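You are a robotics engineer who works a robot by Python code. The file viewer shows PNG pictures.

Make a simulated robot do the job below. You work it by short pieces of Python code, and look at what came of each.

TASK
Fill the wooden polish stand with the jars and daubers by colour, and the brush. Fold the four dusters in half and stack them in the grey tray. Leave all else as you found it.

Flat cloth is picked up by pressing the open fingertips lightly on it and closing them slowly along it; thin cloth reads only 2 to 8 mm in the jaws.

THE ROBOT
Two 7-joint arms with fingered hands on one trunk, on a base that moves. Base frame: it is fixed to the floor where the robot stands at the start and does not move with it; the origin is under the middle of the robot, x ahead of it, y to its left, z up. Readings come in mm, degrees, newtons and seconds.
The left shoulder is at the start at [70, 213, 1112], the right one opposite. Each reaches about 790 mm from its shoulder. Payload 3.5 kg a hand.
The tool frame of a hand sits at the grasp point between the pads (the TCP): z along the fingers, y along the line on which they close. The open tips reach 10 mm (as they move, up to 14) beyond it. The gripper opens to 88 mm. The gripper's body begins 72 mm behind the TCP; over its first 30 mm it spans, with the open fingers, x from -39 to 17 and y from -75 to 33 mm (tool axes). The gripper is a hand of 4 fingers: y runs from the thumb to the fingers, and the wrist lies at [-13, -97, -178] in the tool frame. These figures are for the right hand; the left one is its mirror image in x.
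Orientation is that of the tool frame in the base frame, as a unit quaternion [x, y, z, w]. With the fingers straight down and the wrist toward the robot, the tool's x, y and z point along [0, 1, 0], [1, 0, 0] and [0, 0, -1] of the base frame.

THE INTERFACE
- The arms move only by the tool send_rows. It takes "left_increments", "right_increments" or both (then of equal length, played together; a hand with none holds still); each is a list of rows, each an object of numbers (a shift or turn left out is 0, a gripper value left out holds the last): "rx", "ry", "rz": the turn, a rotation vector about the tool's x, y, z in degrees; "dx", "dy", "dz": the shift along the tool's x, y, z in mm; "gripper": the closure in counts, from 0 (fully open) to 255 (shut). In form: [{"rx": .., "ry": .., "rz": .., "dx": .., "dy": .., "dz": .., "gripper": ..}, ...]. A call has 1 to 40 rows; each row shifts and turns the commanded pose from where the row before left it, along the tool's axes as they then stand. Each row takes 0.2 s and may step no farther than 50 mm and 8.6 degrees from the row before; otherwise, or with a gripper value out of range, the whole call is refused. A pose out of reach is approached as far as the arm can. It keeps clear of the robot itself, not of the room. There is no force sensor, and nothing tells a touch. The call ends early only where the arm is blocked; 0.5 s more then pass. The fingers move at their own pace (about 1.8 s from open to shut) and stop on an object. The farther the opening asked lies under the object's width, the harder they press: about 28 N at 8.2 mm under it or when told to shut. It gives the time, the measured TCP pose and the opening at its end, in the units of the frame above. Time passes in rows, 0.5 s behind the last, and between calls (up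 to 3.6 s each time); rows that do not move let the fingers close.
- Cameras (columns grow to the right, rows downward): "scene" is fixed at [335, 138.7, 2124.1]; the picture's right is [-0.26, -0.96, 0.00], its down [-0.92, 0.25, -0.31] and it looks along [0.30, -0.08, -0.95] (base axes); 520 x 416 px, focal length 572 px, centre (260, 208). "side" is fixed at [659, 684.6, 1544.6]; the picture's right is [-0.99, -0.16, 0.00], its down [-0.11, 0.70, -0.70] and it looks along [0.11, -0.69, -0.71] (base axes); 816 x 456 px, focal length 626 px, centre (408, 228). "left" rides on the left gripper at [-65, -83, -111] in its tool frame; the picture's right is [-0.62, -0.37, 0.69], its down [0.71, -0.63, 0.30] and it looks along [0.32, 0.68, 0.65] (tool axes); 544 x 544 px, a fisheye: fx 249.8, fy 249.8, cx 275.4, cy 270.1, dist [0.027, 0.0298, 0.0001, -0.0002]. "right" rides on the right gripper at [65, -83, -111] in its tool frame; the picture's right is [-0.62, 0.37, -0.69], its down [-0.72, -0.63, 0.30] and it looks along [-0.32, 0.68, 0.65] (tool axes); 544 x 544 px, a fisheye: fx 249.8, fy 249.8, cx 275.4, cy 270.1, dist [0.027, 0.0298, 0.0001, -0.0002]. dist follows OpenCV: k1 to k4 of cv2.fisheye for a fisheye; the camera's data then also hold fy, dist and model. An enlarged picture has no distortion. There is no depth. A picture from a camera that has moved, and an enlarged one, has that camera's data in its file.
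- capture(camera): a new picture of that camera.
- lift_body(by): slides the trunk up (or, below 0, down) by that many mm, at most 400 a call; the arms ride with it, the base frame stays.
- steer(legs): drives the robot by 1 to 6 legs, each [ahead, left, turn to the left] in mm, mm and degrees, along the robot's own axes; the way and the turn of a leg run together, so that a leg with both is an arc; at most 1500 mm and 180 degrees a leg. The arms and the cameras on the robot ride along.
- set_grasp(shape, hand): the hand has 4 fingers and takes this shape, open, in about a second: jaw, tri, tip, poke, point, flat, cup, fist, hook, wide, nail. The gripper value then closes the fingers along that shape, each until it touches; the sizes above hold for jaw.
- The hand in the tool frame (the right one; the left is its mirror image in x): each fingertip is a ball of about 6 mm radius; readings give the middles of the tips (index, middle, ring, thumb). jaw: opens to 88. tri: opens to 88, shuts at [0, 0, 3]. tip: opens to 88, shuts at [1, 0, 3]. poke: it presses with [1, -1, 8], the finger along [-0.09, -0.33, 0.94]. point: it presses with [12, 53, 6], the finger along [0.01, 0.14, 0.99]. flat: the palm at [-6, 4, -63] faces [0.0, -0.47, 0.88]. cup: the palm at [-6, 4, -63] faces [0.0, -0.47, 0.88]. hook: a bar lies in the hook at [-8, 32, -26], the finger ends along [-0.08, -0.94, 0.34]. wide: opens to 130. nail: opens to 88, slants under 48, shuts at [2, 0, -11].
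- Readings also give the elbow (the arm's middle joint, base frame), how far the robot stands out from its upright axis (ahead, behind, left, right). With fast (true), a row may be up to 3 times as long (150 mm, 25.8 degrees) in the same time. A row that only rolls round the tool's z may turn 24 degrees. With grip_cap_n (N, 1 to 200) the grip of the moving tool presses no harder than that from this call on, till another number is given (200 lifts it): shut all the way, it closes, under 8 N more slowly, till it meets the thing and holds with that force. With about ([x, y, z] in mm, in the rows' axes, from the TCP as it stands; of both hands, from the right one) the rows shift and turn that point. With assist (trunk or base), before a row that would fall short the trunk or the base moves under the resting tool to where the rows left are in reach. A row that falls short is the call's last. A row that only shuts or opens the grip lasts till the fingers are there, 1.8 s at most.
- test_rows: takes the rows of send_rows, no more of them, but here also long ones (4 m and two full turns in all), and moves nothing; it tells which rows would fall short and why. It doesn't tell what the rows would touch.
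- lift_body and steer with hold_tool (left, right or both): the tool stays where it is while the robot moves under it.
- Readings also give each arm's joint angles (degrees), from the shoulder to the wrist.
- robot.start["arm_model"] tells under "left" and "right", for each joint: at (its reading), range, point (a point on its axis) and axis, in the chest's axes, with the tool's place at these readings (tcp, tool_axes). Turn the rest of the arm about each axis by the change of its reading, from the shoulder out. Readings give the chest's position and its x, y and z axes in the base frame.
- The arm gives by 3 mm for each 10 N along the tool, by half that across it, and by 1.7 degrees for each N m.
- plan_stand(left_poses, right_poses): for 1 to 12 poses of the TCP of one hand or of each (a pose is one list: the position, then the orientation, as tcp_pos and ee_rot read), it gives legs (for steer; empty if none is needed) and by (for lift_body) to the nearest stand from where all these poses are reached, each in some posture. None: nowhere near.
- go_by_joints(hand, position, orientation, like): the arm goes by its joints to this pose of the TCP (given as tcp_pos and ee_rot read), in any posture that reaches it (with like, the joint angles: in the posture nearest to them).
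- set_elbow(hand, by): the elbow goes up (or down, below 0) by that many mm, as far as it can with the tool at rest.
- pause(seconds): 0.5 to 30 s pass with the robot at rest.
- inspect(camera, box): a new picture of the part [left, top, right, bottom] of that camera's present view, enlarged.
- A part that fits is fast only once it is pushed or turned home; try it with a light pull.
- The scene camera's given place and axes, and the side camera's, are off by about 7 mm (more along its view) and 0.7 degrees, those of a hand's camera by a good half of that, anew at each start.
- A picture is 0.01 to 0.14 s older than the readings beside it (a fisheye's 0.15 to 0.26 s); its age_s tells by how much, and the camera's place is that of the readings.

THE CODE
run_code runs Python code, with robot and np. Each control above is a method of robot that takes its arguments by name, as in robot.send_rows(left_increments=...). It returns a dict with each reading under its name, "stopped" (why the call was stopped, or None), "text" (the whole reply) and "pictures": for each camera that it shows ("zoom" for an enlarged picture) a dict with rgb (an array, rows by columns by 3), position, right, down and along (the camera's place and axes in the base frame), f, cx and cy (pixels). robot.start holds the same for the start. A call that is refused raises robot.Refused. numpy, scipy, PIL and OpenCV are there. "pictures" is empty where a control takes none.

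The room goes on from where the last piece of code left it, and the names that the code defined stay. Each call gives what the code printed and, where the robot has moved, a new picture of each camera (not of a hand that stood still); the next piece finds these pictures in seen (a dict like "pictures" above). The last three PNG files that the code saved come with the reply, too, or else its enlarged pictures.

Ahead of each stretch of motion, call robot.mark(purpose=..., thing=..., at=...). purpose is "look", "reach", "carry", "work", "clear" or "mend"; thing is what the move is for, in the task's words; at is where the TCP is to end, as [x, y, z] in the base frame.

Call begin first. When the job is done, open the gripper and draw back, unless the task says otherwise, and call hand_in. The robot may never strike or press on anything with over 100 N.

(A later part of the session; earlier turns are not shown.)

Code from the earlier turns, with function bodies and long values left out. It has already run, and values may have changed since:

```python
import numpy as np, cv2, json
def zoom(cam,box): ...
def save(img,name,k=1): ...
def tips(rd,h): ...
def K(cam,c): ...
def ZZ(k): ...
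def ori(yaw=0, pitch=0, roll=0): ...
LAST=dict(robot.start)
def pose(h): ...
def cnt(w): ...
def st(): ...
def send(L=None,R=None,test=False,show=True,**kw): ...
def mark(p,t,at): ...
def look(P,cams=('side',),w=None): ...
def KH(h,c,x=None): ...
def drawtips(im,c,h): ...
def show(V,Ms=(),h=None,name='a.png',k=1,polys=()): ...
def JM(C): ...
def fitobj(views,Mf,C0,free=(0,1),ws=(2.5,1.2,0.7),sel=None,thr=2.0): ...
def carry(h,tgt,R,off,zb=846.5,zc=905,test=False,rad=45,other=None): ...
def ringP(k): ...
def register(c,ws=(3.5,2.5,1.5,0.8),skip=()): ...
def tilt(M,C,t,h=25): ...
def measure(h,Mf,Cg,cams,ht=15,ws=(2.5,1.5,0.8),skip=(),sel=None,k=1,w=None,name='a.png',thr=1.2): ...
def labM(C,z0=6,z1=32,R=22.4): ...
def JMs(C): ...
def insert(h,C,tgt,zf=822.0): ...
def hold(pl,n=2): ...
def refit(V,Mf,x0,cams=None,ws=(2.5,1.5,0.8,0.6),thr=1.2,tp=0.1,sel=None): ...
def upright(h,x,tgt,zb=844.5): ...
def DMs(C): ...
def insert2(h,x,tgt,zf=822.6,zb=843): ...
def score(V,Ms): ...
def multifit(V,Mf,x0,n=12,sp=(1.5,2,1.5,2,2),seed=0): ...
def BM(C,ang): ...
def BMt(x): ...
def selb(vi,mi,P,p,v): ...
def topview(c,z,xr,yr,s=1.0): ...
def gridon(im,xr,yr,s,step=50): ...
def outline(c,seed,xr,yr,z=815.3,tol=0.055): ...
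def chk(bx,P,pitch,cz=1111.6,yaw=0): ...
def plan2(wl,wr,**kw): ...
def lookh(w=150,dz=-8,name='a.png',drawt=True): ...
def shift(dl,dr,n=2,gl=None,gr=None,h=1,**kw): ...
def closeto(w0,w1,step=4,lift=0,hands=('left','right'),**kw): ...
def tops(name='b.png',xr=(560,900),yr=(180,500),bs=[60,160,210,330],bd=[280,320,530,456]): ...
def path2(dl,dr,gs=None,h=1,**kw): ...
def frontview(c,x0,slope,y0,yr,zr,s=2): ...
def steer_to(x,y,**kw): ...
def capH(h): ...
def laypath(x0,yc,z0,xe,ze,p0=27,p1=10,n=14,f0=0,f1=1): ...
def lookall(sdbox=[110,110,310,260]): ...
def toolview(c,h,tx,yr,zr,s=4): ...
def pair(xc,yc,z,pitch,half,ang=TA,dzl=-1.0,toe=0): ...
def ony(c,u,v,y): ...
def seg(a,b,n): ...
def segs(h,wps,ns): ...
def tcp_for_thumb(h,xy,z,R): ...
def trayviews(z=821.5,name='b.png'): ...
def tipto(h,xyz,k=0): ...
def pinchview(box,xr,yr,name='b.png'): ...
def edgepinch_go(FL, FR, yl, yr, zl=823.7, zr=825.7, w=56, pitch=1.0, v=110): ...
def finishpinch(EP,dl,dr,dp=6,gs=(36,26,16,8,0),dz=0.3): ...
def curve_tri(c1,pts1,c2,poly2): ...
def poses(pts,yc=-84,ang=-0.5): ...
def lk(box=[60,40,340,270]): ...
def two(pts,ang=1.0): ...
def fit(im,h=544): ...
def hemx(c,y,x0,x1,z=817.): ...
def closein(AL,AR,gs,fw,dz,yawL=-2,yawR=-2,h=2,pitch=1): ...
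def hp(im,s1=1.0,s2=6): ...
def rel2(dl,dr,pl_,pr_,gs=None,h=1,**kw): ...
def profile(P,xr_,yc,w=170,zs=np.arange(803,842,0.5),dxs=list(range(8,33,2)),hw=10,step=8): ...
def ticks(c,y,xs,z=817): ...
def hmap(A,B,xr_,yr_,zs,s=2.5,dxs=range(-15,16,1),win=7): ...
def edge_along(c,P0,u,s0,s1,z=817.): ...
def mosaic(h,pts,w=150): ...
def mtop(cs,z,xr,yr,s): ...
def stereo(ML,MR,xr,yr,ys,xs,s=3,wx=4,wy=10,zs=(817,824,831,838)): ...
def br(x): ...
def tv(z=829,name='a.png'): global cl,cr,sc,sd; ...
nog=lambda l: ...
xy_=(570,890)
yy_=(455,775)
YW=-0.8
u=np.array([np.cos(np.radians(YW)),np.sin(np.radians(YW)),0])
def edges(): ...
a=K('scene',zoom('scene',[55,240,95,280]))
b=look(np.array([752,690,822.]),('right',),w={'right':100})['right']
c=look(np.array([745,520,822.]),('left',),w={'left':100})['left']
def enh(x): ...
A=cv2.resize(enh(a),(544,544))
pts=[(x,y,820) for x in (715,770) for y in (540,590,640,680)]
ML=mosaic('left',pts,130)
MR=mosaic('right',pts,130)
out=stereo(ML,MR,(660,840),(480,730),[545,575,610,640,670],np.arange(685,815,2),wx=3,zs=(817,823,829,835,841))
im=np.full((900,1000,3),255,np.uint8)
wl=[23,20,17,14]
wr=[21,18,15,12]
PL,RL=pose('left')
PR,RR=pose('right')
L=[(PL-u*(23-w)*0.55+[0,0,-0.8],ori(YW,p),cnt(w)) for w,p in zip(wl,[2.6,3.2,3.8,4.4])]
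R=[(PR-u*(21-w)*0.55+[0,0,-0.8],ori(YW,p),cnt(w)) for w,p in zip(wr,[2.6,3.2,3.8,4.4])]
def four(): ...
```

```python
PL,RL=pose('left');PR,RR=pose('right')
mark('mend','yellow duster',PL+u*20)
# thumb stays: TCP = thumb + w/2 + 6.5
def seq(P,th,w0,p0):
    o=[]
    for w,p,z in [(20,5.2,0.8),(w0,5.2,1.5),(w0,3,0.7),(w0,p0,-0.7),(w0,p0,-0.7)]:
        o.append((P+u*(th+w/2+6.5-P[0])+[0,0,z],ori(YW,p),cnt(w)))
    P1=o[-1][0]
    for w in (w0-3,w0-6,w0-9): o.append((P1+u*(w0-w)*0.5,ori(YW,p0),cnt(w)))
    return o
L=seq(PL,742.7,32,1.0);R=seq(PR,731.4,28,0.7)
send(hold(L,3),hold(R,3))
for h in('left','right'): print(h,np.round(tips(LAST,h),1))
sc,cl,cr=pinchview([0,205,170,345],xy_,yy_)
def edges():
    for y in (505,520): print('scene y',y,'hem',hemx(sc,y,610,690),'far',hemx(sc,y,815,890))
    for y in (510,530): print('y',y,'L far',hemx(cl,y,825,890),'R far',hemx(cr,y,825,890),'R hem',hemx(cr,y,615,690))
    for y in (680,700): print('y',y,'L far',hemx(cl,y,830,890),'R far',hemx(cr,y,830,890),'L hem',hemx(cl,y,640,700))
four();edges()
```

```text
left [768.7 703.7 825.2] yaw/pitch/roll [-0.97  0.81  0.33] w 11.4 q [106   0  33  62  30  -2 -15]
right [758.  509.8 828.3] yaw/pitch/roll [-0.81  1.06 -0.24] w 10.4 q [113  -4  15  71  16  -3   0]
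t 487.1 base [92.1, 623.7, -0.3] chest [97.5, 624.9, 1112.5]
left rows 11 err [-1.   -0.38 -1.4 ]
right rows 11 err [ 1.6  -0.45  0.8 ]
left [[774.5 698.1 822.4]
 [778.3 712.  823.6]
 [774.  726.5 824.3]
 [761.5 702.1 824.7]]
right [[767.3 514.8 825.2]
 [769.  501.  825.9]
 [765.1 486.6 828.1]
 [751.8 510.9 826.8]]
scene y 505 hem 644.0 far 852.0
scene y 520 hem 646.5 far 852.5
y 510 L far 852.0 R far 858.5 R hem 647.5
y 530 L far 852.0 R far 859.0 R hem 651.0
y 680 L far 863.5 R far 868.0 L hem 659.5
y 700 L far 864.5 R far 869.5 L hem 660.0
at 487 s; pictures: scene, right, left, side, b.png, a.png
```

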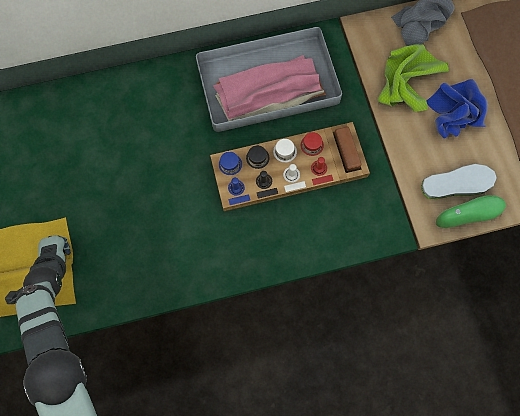

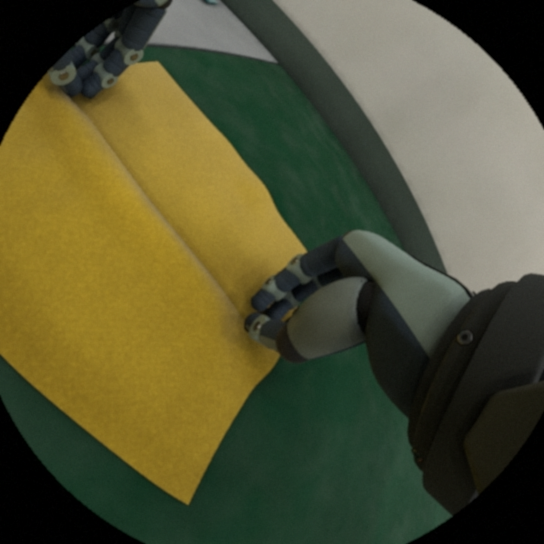

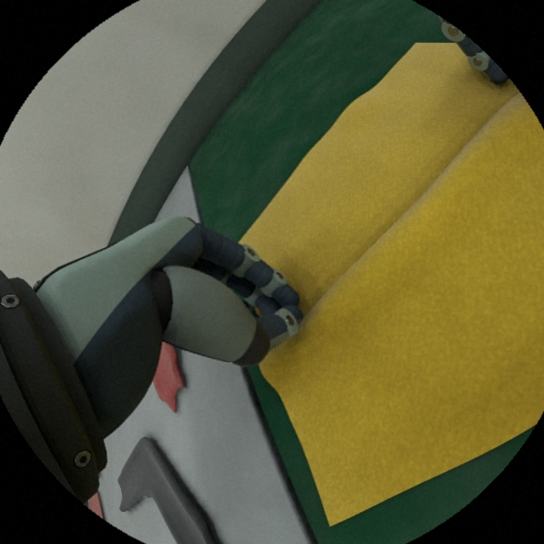

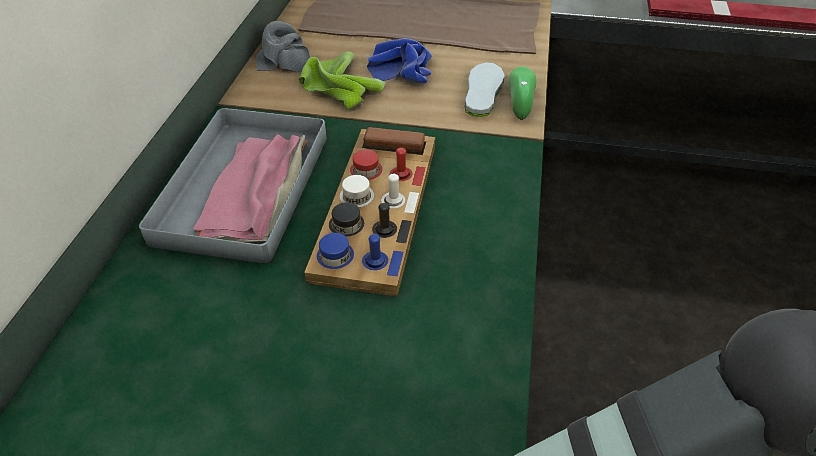

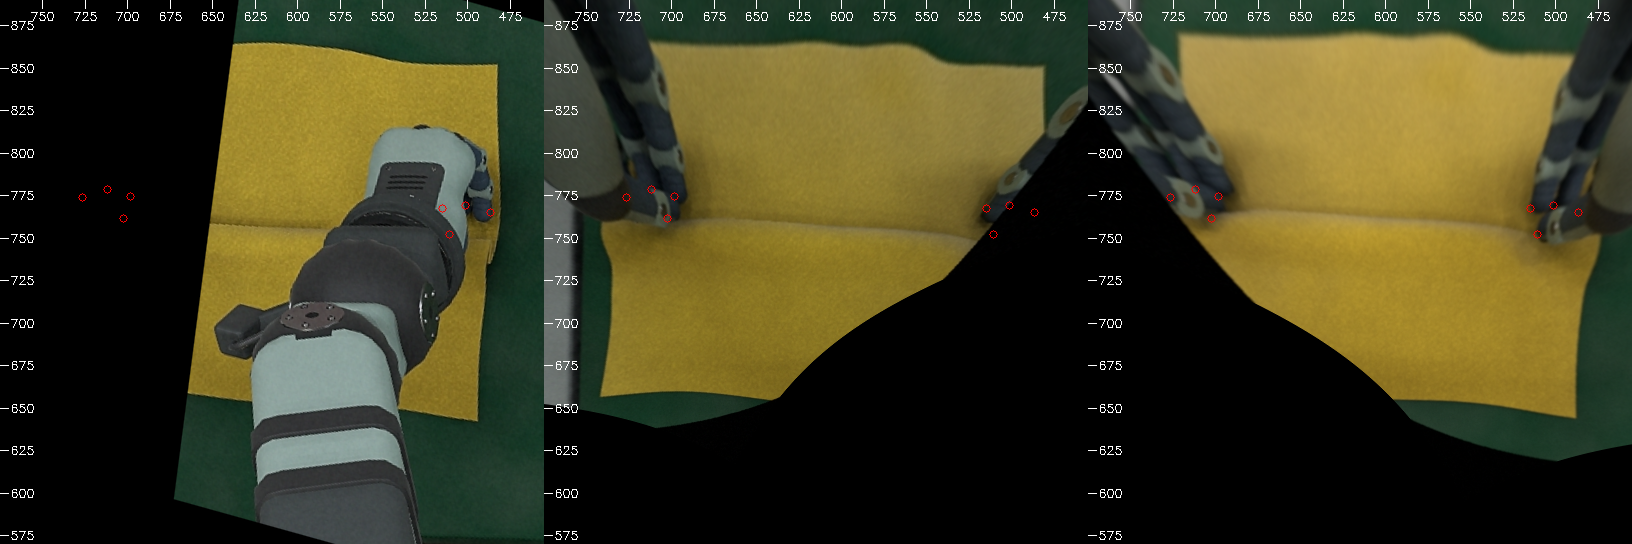

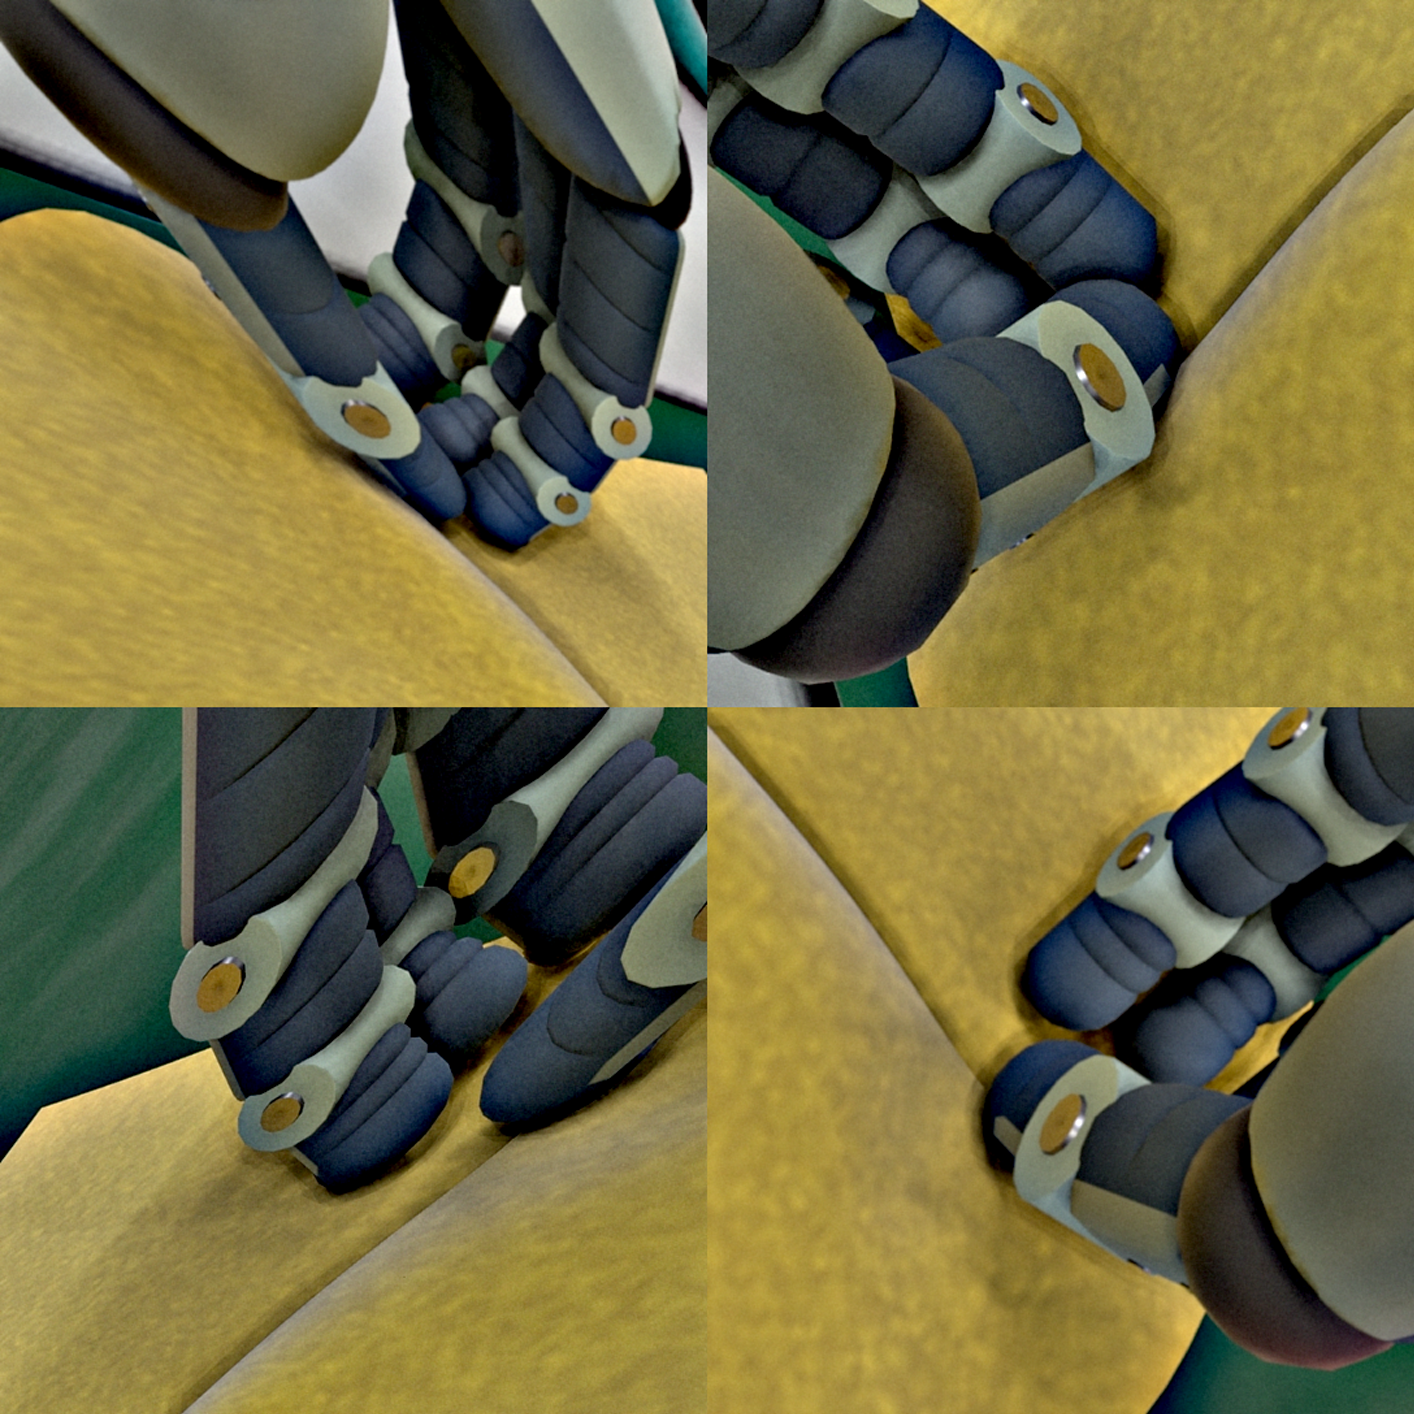

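```python
PL,RL=pose('left');PR,RR=pose('right')
tl=np.array([761,703.5,824.9]);tr=np.array([749,510,826.7])
mark('mend','yellow duster',tl)
L=segs('left',[(PL+[0,0,10],None,26),(tl+[2,0,21],ori(YW,1.5),35),(tl+[0,0,19],None,35)],[1,1,1])
R=segs('right',[(PR+[0,0,10],None,24),(tr+[2,0,21],ori(YW,1.3),35),(tr+[0,0,19],None,35)],[1,1,1])
send(L,R)
L=[(tl+[0,0,z],ori(YW,1.5),None) for z in (9,3,0,0)];R=[(tr+[0,0,z],ori(YW,1.3),None) for z in (9,3,0,0)]
for w in (41,47,53,59,65,71,77,83):
    L.append((tl-u*(w-35)*0.5,ori(YW,1.5),cnt(w)));R.append((tr-u*(w-35)*0.5,ori(YW,1.3),cnt(w)))
send(hold(L,2),hold(R,2))
for h in('left','right'): print(h,np.round(tips(LAST,h),1))
sc,cl,cr=pinchview([0,205,170,345],xy_,yy_)
def edges():
    for y in (505,520): print('scene y',y,'hem',hemx(sc,y,585,690),'far',hemx(sc,y,825,890))
    for y in (510,530): print('y',y,'L far',hemx(cl,y,825,890),'R far',hemx(cr,y,835,890),'R hem',hemx(cr,y,590,660))
    for y in (680,700): print('y',y,'L far',hemx(cl,y,835,890),'R far',hemx(cr,y,840,890),'L hem',hemx(cl,y,603,660))
edges();V=lookh(200,-5,'a.png',False)
```

```text
left [761.3 703.5 843.4] yaw/pitch/roll [-0.97  1.38 -0.39] w 34.6 q [110   1  34  68  31   0 -14]
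right [748.4 509.4 841.6] yaw/pitch/roll [-0.97  0.89  0.25] w 35.1 q [117  -3  16  76  17  -2   0]
t 488.3 base [92.0, 623.7, -0.3] chest [98.9, 624.8, 1112.3]
left rows 3 err [ 0.3  0.  -0.5]
right rows 3 err [-0.6 -0.6 -4.1]
left [736.  703.6 826.3] yaw/pitch/roll [-0.97  1.22 -0.07] w 78.3 q [110   3  36  75  32   6 -13]
right [724.4 511.3 827.4] yaw/pitch/roll [-0.98  1.21  0.25] w 83.7 q [118  -4  16  83  17   4   2]
t 492.4 base [92.0, 623.7, -0.3] chest [97.2, 624.7, 1112.3]
left rows 14 err [-1.   -0.24  1.4 ]
right rows 14 err [-0.6   0.96  0.7 ]
left [[777.8 697.9 822. ]
 [779.5 712.5 823.7]
 [775.4 726.6 827.5]
 [690.2 704.3 822.1]]
right [[771.9 515.6 825.3]
 [771.6 501.2 825.3]
 [771.4 487.  827.1]
 [674.9 511.3 824.7]]
scene y 505 hem 604.0 far 852.5
scene y 520 hem 608.0 far 853.0
y 510 L far 851.5 R far 857.5 R hem 608.0
y 530 L far 851.5 R far 857.5 R hem 614.0
y 680 L far 862.5 R far 866.0 L hem 632.0
y 700 L far 863.5 R far 867.0 L hem 630.5
at 492 s; pictures: scene, right, left, side, b.png, a.png
```

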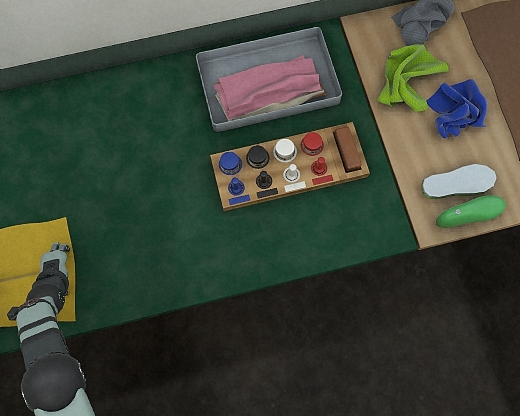

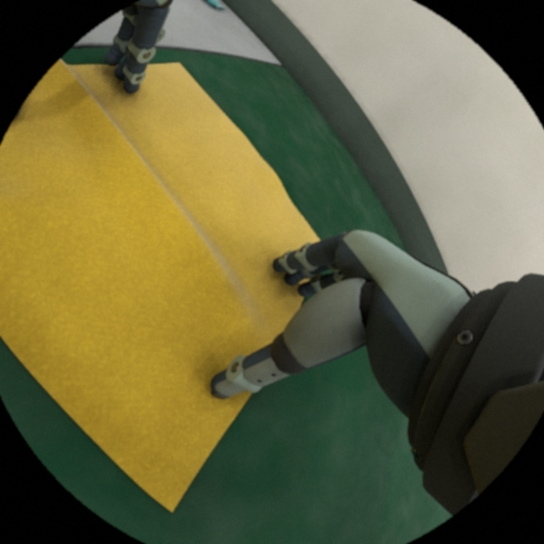

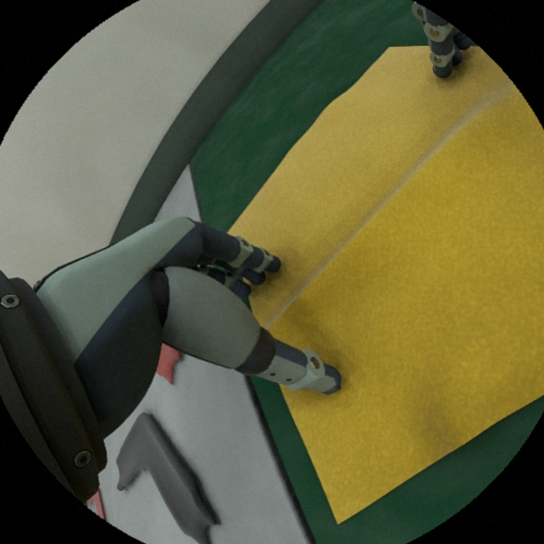

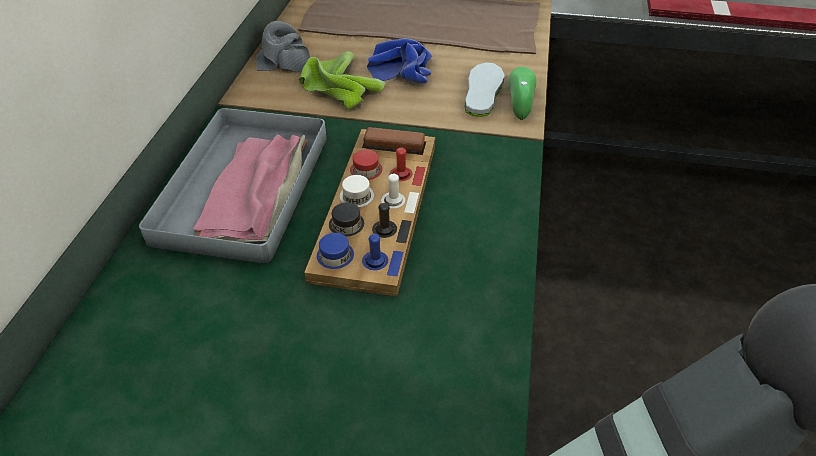

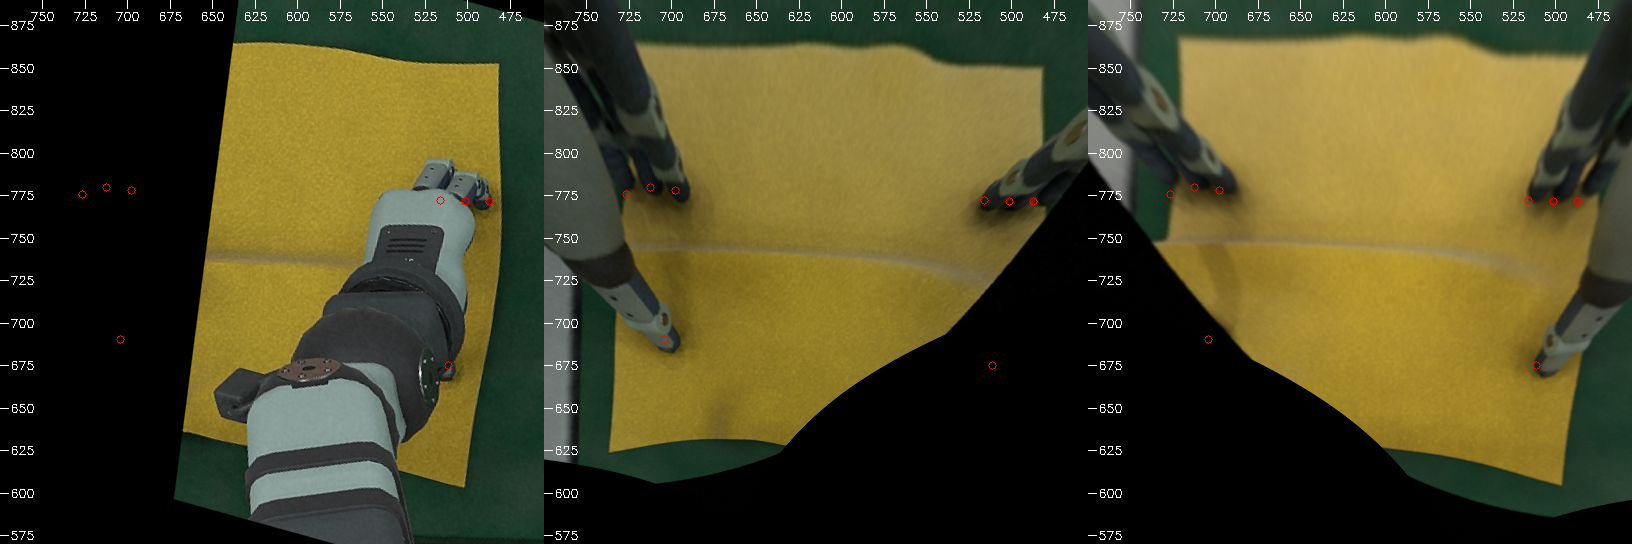

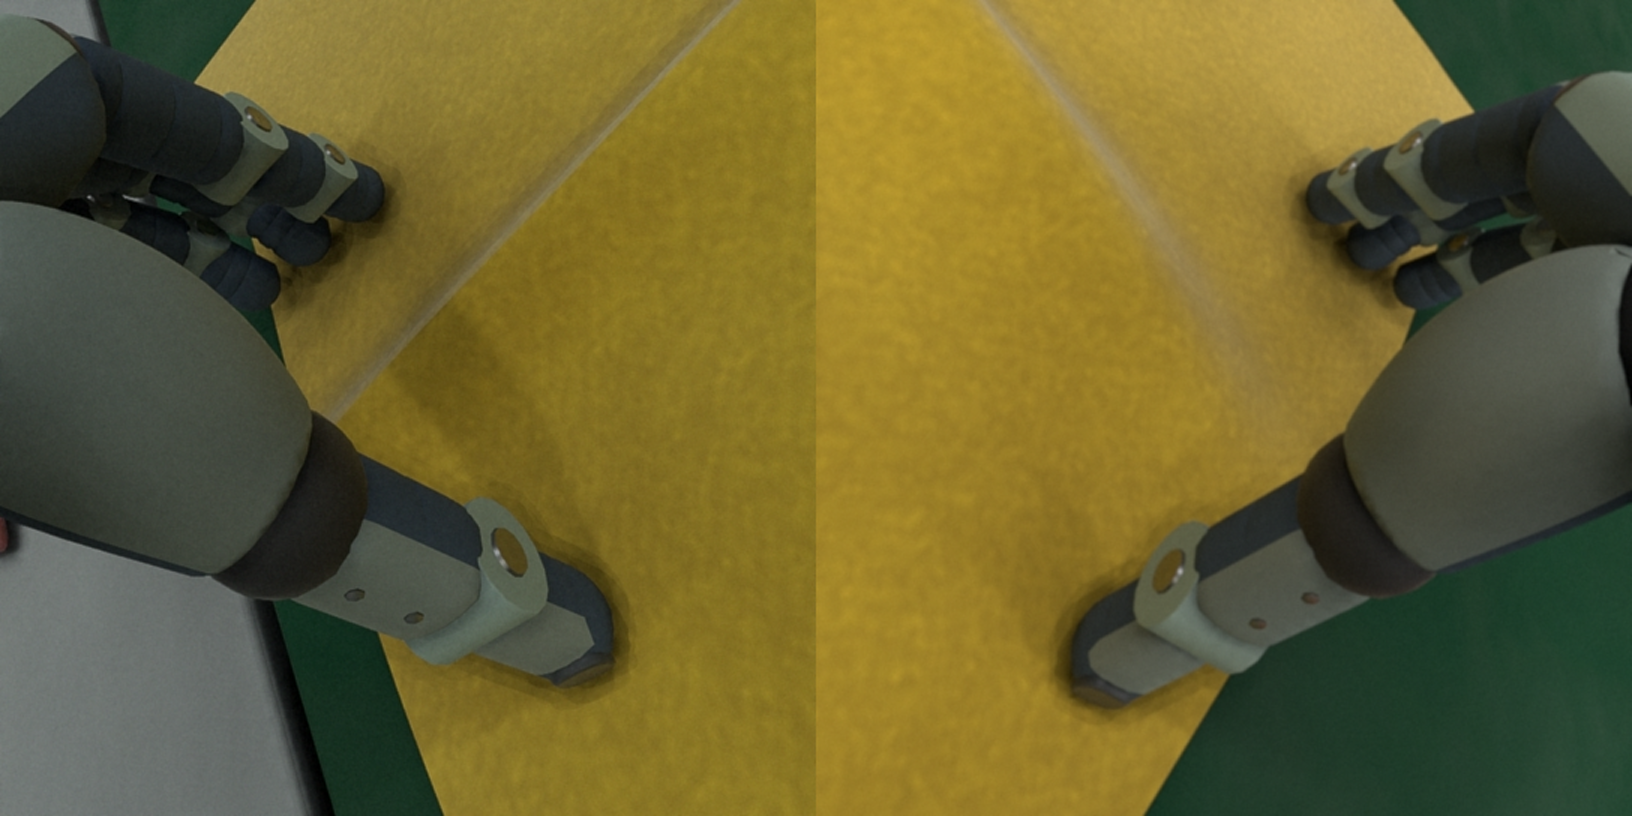

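```python
PL,RL=pose('left')
mark('mend','yellow duster',PL-u*21)
L=[(PL-u*d+[0,0,z],ori(YW,p),cnt(83)) for d,z,p in [(0,2.6,5),(4,2.6,5),(10,2.6,5),(16,2.6,5),(21,2.6,5)]]
send(nog(hold(L,1)),None)
for h in('left','right'): print(h,np.round(tips(LAST,h),1))
sc,cl,cr=pinchview([0,205,170,345],xy_,yy_)
def edges():
    for y in (505,520): print('scene y',y,'hem',hemx(sc,y,585,690),'far',hemx(sc,y,825,890))
    for y in (510,530): print('y',y,'L far',hemx(cl,y,825,890),'R far',hemx(cr,y,835,890),'R hem',hemx(cr,y,590,660))
    for y in (680,700): print('y',y,'L far',hemx(cl,y,835,890),'R far',hemx(cr,y,840,890),'L hem',hemx(cl,y,598,660))
edges()
```

```text
left [716.8 704.  829. ] yaw/pitch/roll [-0.48  5.27 -0.06] w 80.9 q [113   5  36  85  33  16  -8]
right [724.1 511.1 827.6] yaw/pitch/roll [-0.81  1.3   0.01] w 80.1 q [118  -4  16  83  17   4   2]
t 494.1 base [92.0, 623.7, -0.3] chest [97.4, 624.6, 1112.2]
left rows 6 err [1.8  0.11 0.1 ]
left [[764.  698.2 829.7]
 [765.3 713.1 831.2]
 [765.7 726.7 833.3]
 [668.4 704.8 822.2]]
right [[771.6 515.5 825.6]
 [772.4 501.9 825.3]
 [771.2 486.9 827.5]
 [675.9 511.9 825.1]]
scene y 505 hem 605.0 far 853.0
scene y 520 hem 608.5 far 853.0
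y 510 L far 849.5 R far 858.5 R hem 609.0
y 530 L far 849.5 R far 858.0 R hem 614.5
y 680 L far 858.0 R far 863.0 L hem 619.0
y 700 L far 857.5 R far 863.0 L hem 614.5
at 494 s; pictures: scene, right, left, side, b.png
```

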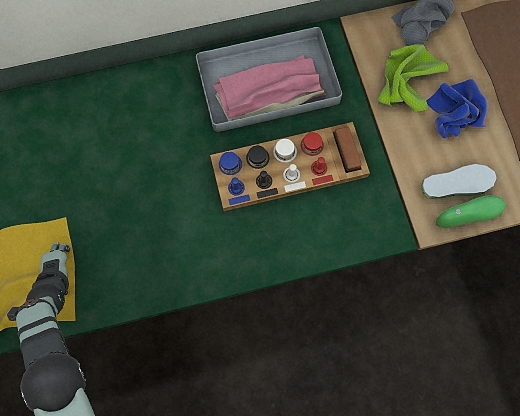

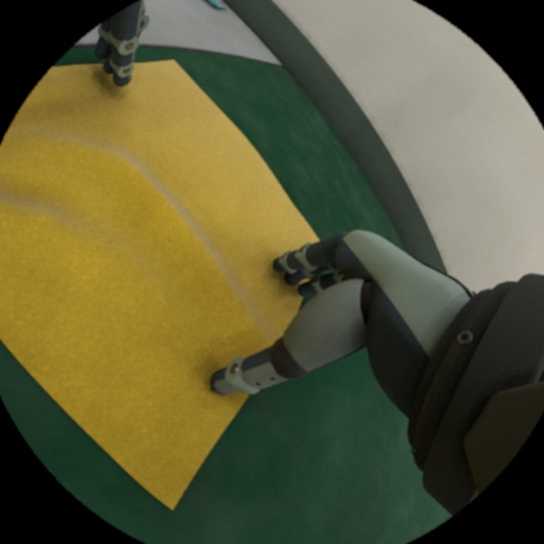

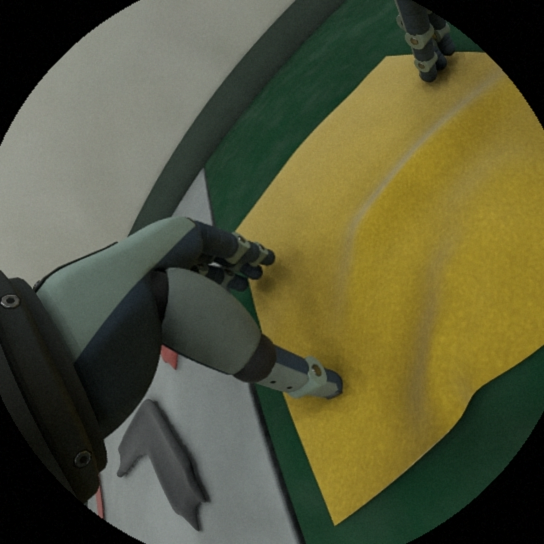

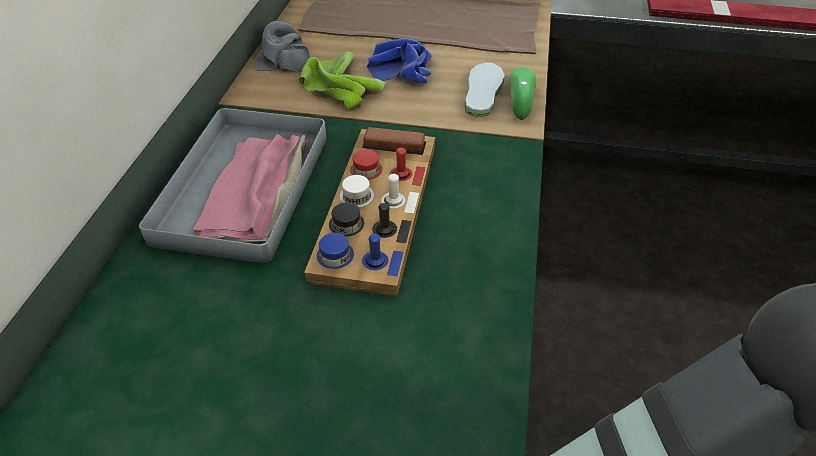

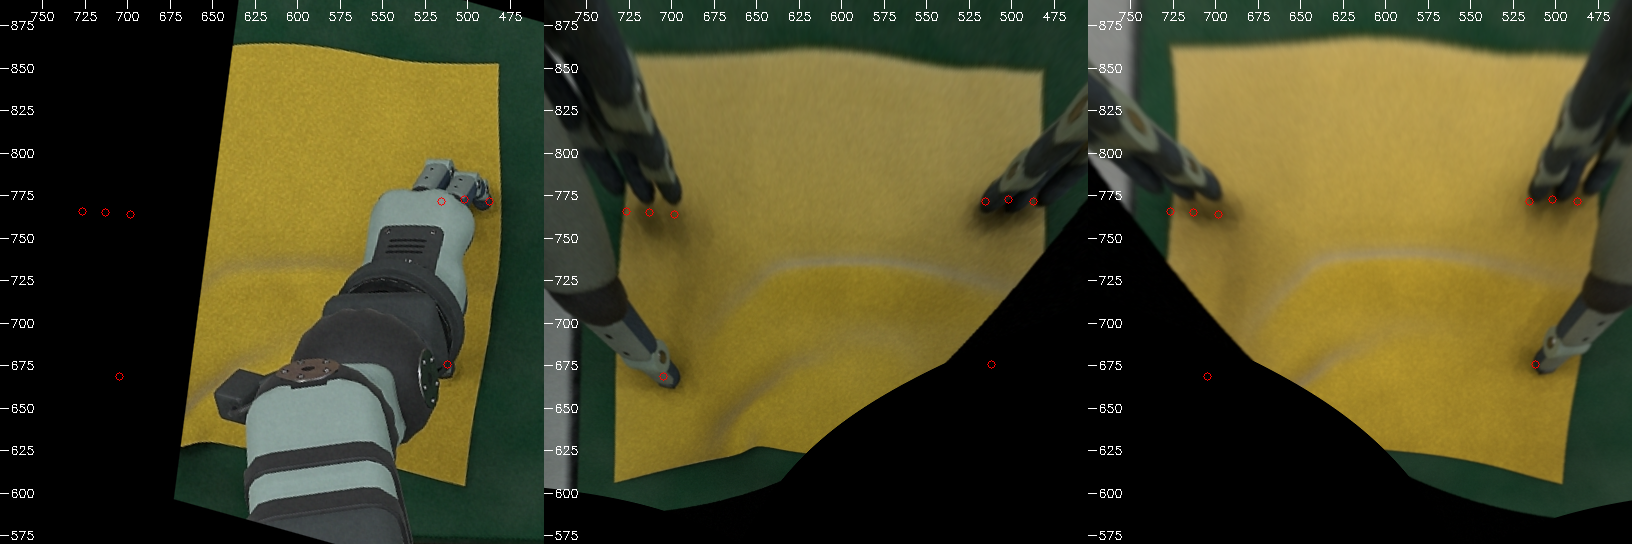

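```python
PL,RL=pose('left');PR,RR=pose('right')
mark('mend','yellow duster',PL+[0,9,0])
fs=[0,.3,.65,1]
L=[(PL+np.array([0,9,0])*f,RL,None) for f in fs]
R=[(PR+[0,0,1.8]+np.array([-2,-9,0])*f,ori(YW,4.3),None) for f in fs]
send(hold(L,1),hold(R,1))
for h in('left','right'): print(h,np.round(tips(LAST,h),1))
sc,cl,cr=pinchview([0,205,170,345],xy_,yy_);edges()
```

```text
left [715.  713.1 828.1] yaw/pitch/roll [-0.57  5.11 -0.06] w 80.6 q [113   6  35  86  32  16  -9]
right [722.  504.4 830.4] yaw/pitch/roll [-0.81  4.29  0.11] w 75.9 q [119  -3  16  87  17   9   2]
t 495.6 base [92.0, 623.7, -0.3] chest [97.1, 625.0, 1112.2]
left rows 5 err [-1.8  0.1 -0.9]
right rows 5 err [-0.1  2.3  1. ]
left [[762.2 707.2 828.7]
 [763.5 722.1 830.2]
 [764.  735.7 832.2]
 [667.  708.5 823.2]]
right [[769.6 508.8 830.9]
 [770.4 495.2 830.6]
 [769.  480.2 832.7]
 [677.4 507.3 826.1]]
scene y 505 hem 608.5 far 852.5
scene y 520 hem 611.5 far 853.0
y 510 L far 851.5 R far 858.5 R hem 612.0
y 530 L far 851.5 R far 859.0 R hem 616.0
y 680 L far 859.5 R far 863.5 L hem 617.5
y 700 L far 859.0 R far 863.0 L hem 615.0
at 496 s; pictures: scene, right, left, side, b.png
```

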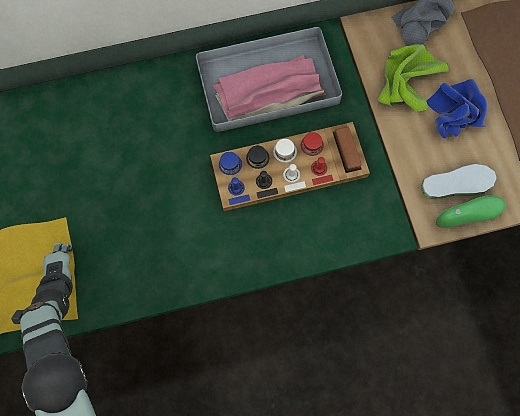

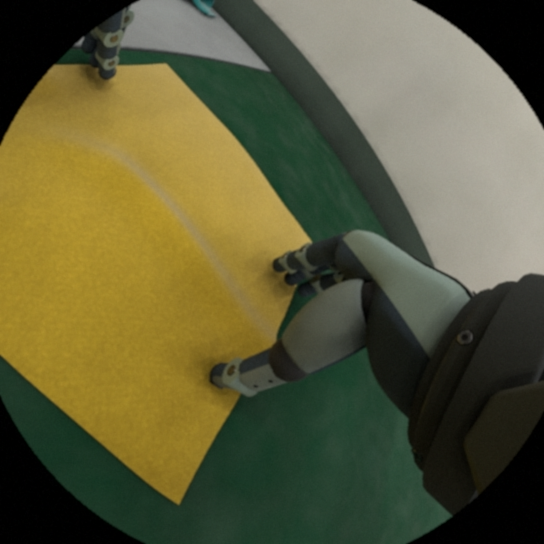

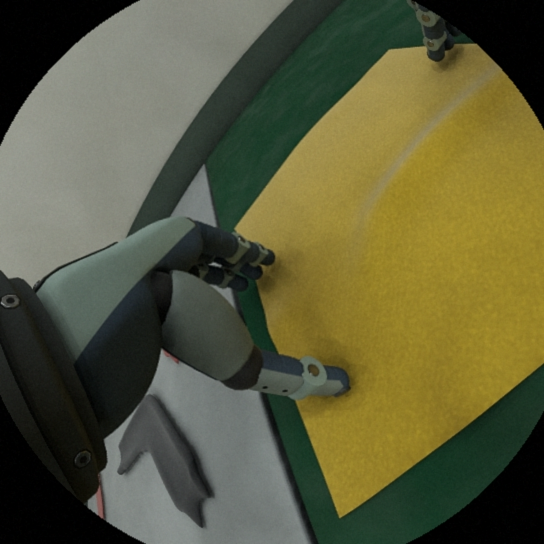

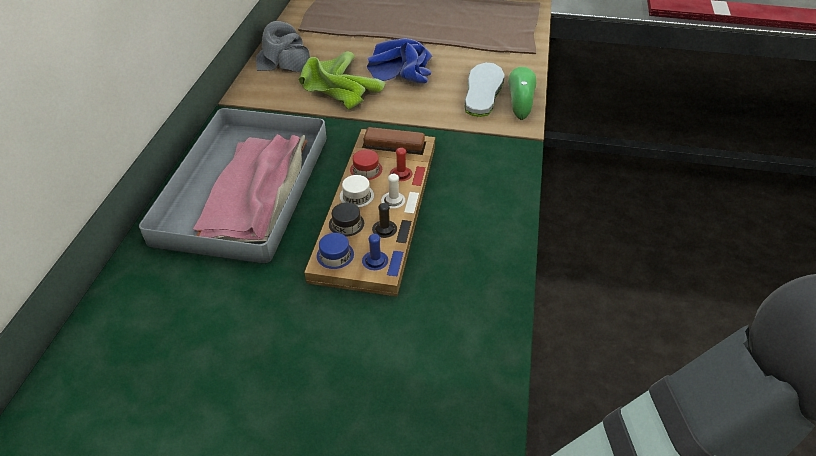

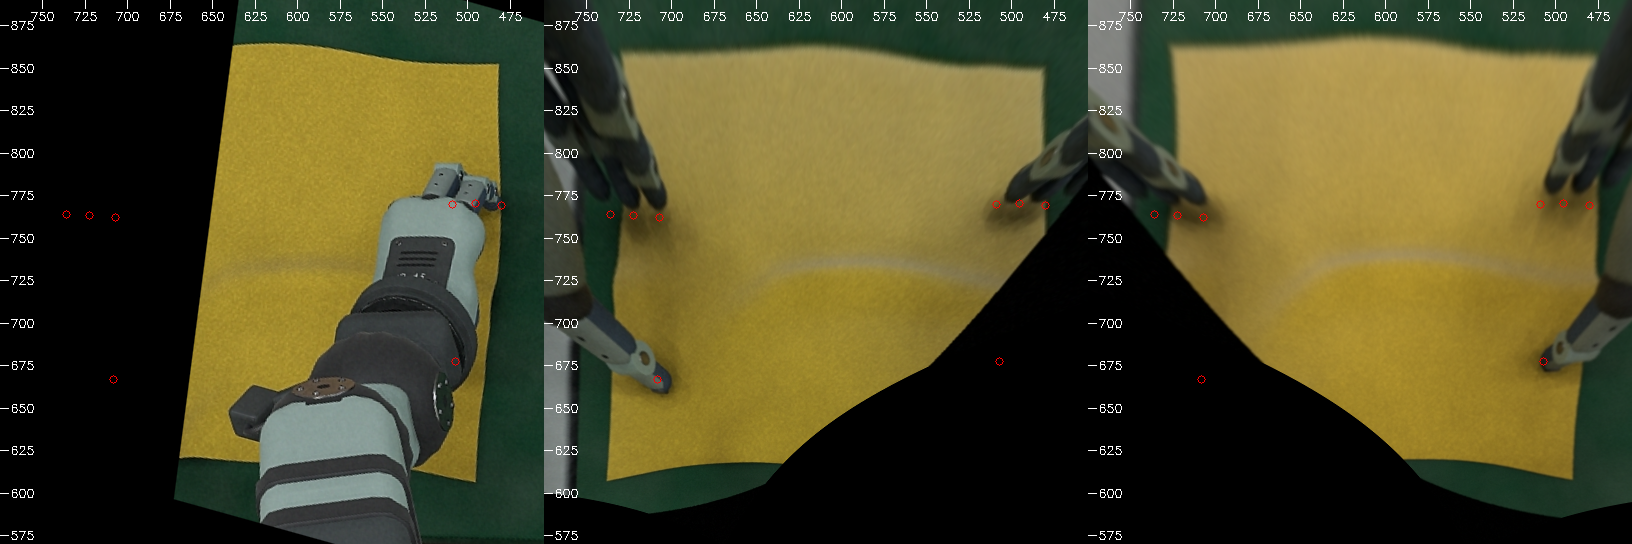

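```python
YW=-1.6;u=np.array([np.cos(np.radians(YW)),np.sin(np.radians(YW)),0])
PL,RL=pose('left');PR,RR=pose('right')
tl=np.array([754.5,704,824.6]);tr=np.array([750,510,826.6])
mark('reach','yellow duster',tl)
L=segs('left',[(PL+[0,0,11],None,80),((PL+tl)/2+[0,0,17],ori(YW,3),60),(tl+[0,0,16],ori(YW,1.3),43),(tl+[0,0,14],None,43)],[1,1,1,1])
R=segs('right',[(PR+[0,0,11],None,78),((PR+tr)/2+[0,0,17],ori(YW,3),60),(tr+[0,0,16],ori(YW,1.1),43),(tr+[0,0,14],None,43)],[1,1,1,1])
send(L,R)
L=[(tl+[0,0,z],ori(YW,1.3),None) for z in (7,2.5,0,0)];R=[(tr+[0,0,z],ori(YW,1.1),None) for z in (7,2.5,0,0)]
for w in (40,37,34,31,28):
    L.append((tl+u*(43-w)*0.5,ori(YW,1.3),cnt(w)));R.append((tr+u*(43-w)*0.5,ori(YW,1.1),cnt(w)))
send(hold(L,3),hold(R,3))
for h in('left','right'): print(h,np.round(tips(LAST,h),1))
sc,cl,cr=pinchview([0,205,170,345],xy_,yy_)
def edges():
    for y in (505,520): print('scene y',y,'hem',hemx(sc,y,595,690),'far',hemx(sc,y,825,895))
    for y in (510,530): print('y',y,'L far',hemx(cl,y,825,895),'R far',hemx(cr,y,835,895),'R hem',hemx(cr,y,610,680))
    for y in (680,700): print('y',y,'L far',hemx(cl,y,835,895),'R far',hemx(cr,y,840,895),'L hem',hemx(cl,y,628,690))
edges();four()
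```

```text
left [755.1 703.8 838. ] yaw/pitch/roll [-1.79  1.45  0.51] w 43.4 q [110   2  35  70  32   2 -15]
right [749.6 507.6 838.7] yaw/pitch/roll [-1.46  1.3  -0.15] w 42.9 q [116  -4  16  76  17  -1   1]
t 497.7 base [92.0, 623.7, -0.3] chest [98.4, 624.7, 1112.3]
left rows 4 err [ 0.6 -0.2 -0.6]
right rows 4 err [-0.4 -2.4 -1.9]
left [762.2 703.8 825.4] yaw/pitch/roll [-1.29  1.3  -0.31] w 21.6 q [107   1  34  66  30   1 -15]
right [757.7 510.2 828.9] yaw/pitch/roll [-1.46  1.05 -0.07] w 30.4 q [113  -5  15  71  17  -3   0]
t 500.6 base [92.1, 623.7, -0.3] chest [97.7, 624.6, 1112.4]
left rows 12 err [0.2  0.01 0.8 ]
right rows 12 err [0.2  0.41 2.3 ]
left [[773.4 698.2 823.5]
 [779.8 712.2 823.3]
 [775.6 727.1 824.7]
 [752.3 702.6 825.3]]
right [[777.8 514.7 826.8]
 [777.7 500.8 825.6]
 [777.6 486.4 830. ]
 [735.9 511.  826.4]]
scene y 505 hem 607.5 far 852.5
scene y 520 hem 610.5 far 853.0
y 510 L far 851.5 R far 857.5 R hem 619.5
y 530 L far 852.0 R far 858.0 R hem 624.0
y 680 L far 859.5 R far 863.0 L hem 637.5
y 700 L far 859.5 R far 862.5 L hem 634.0
at 501 s; pictures: scene, right, left, side, b.png, a.png
```

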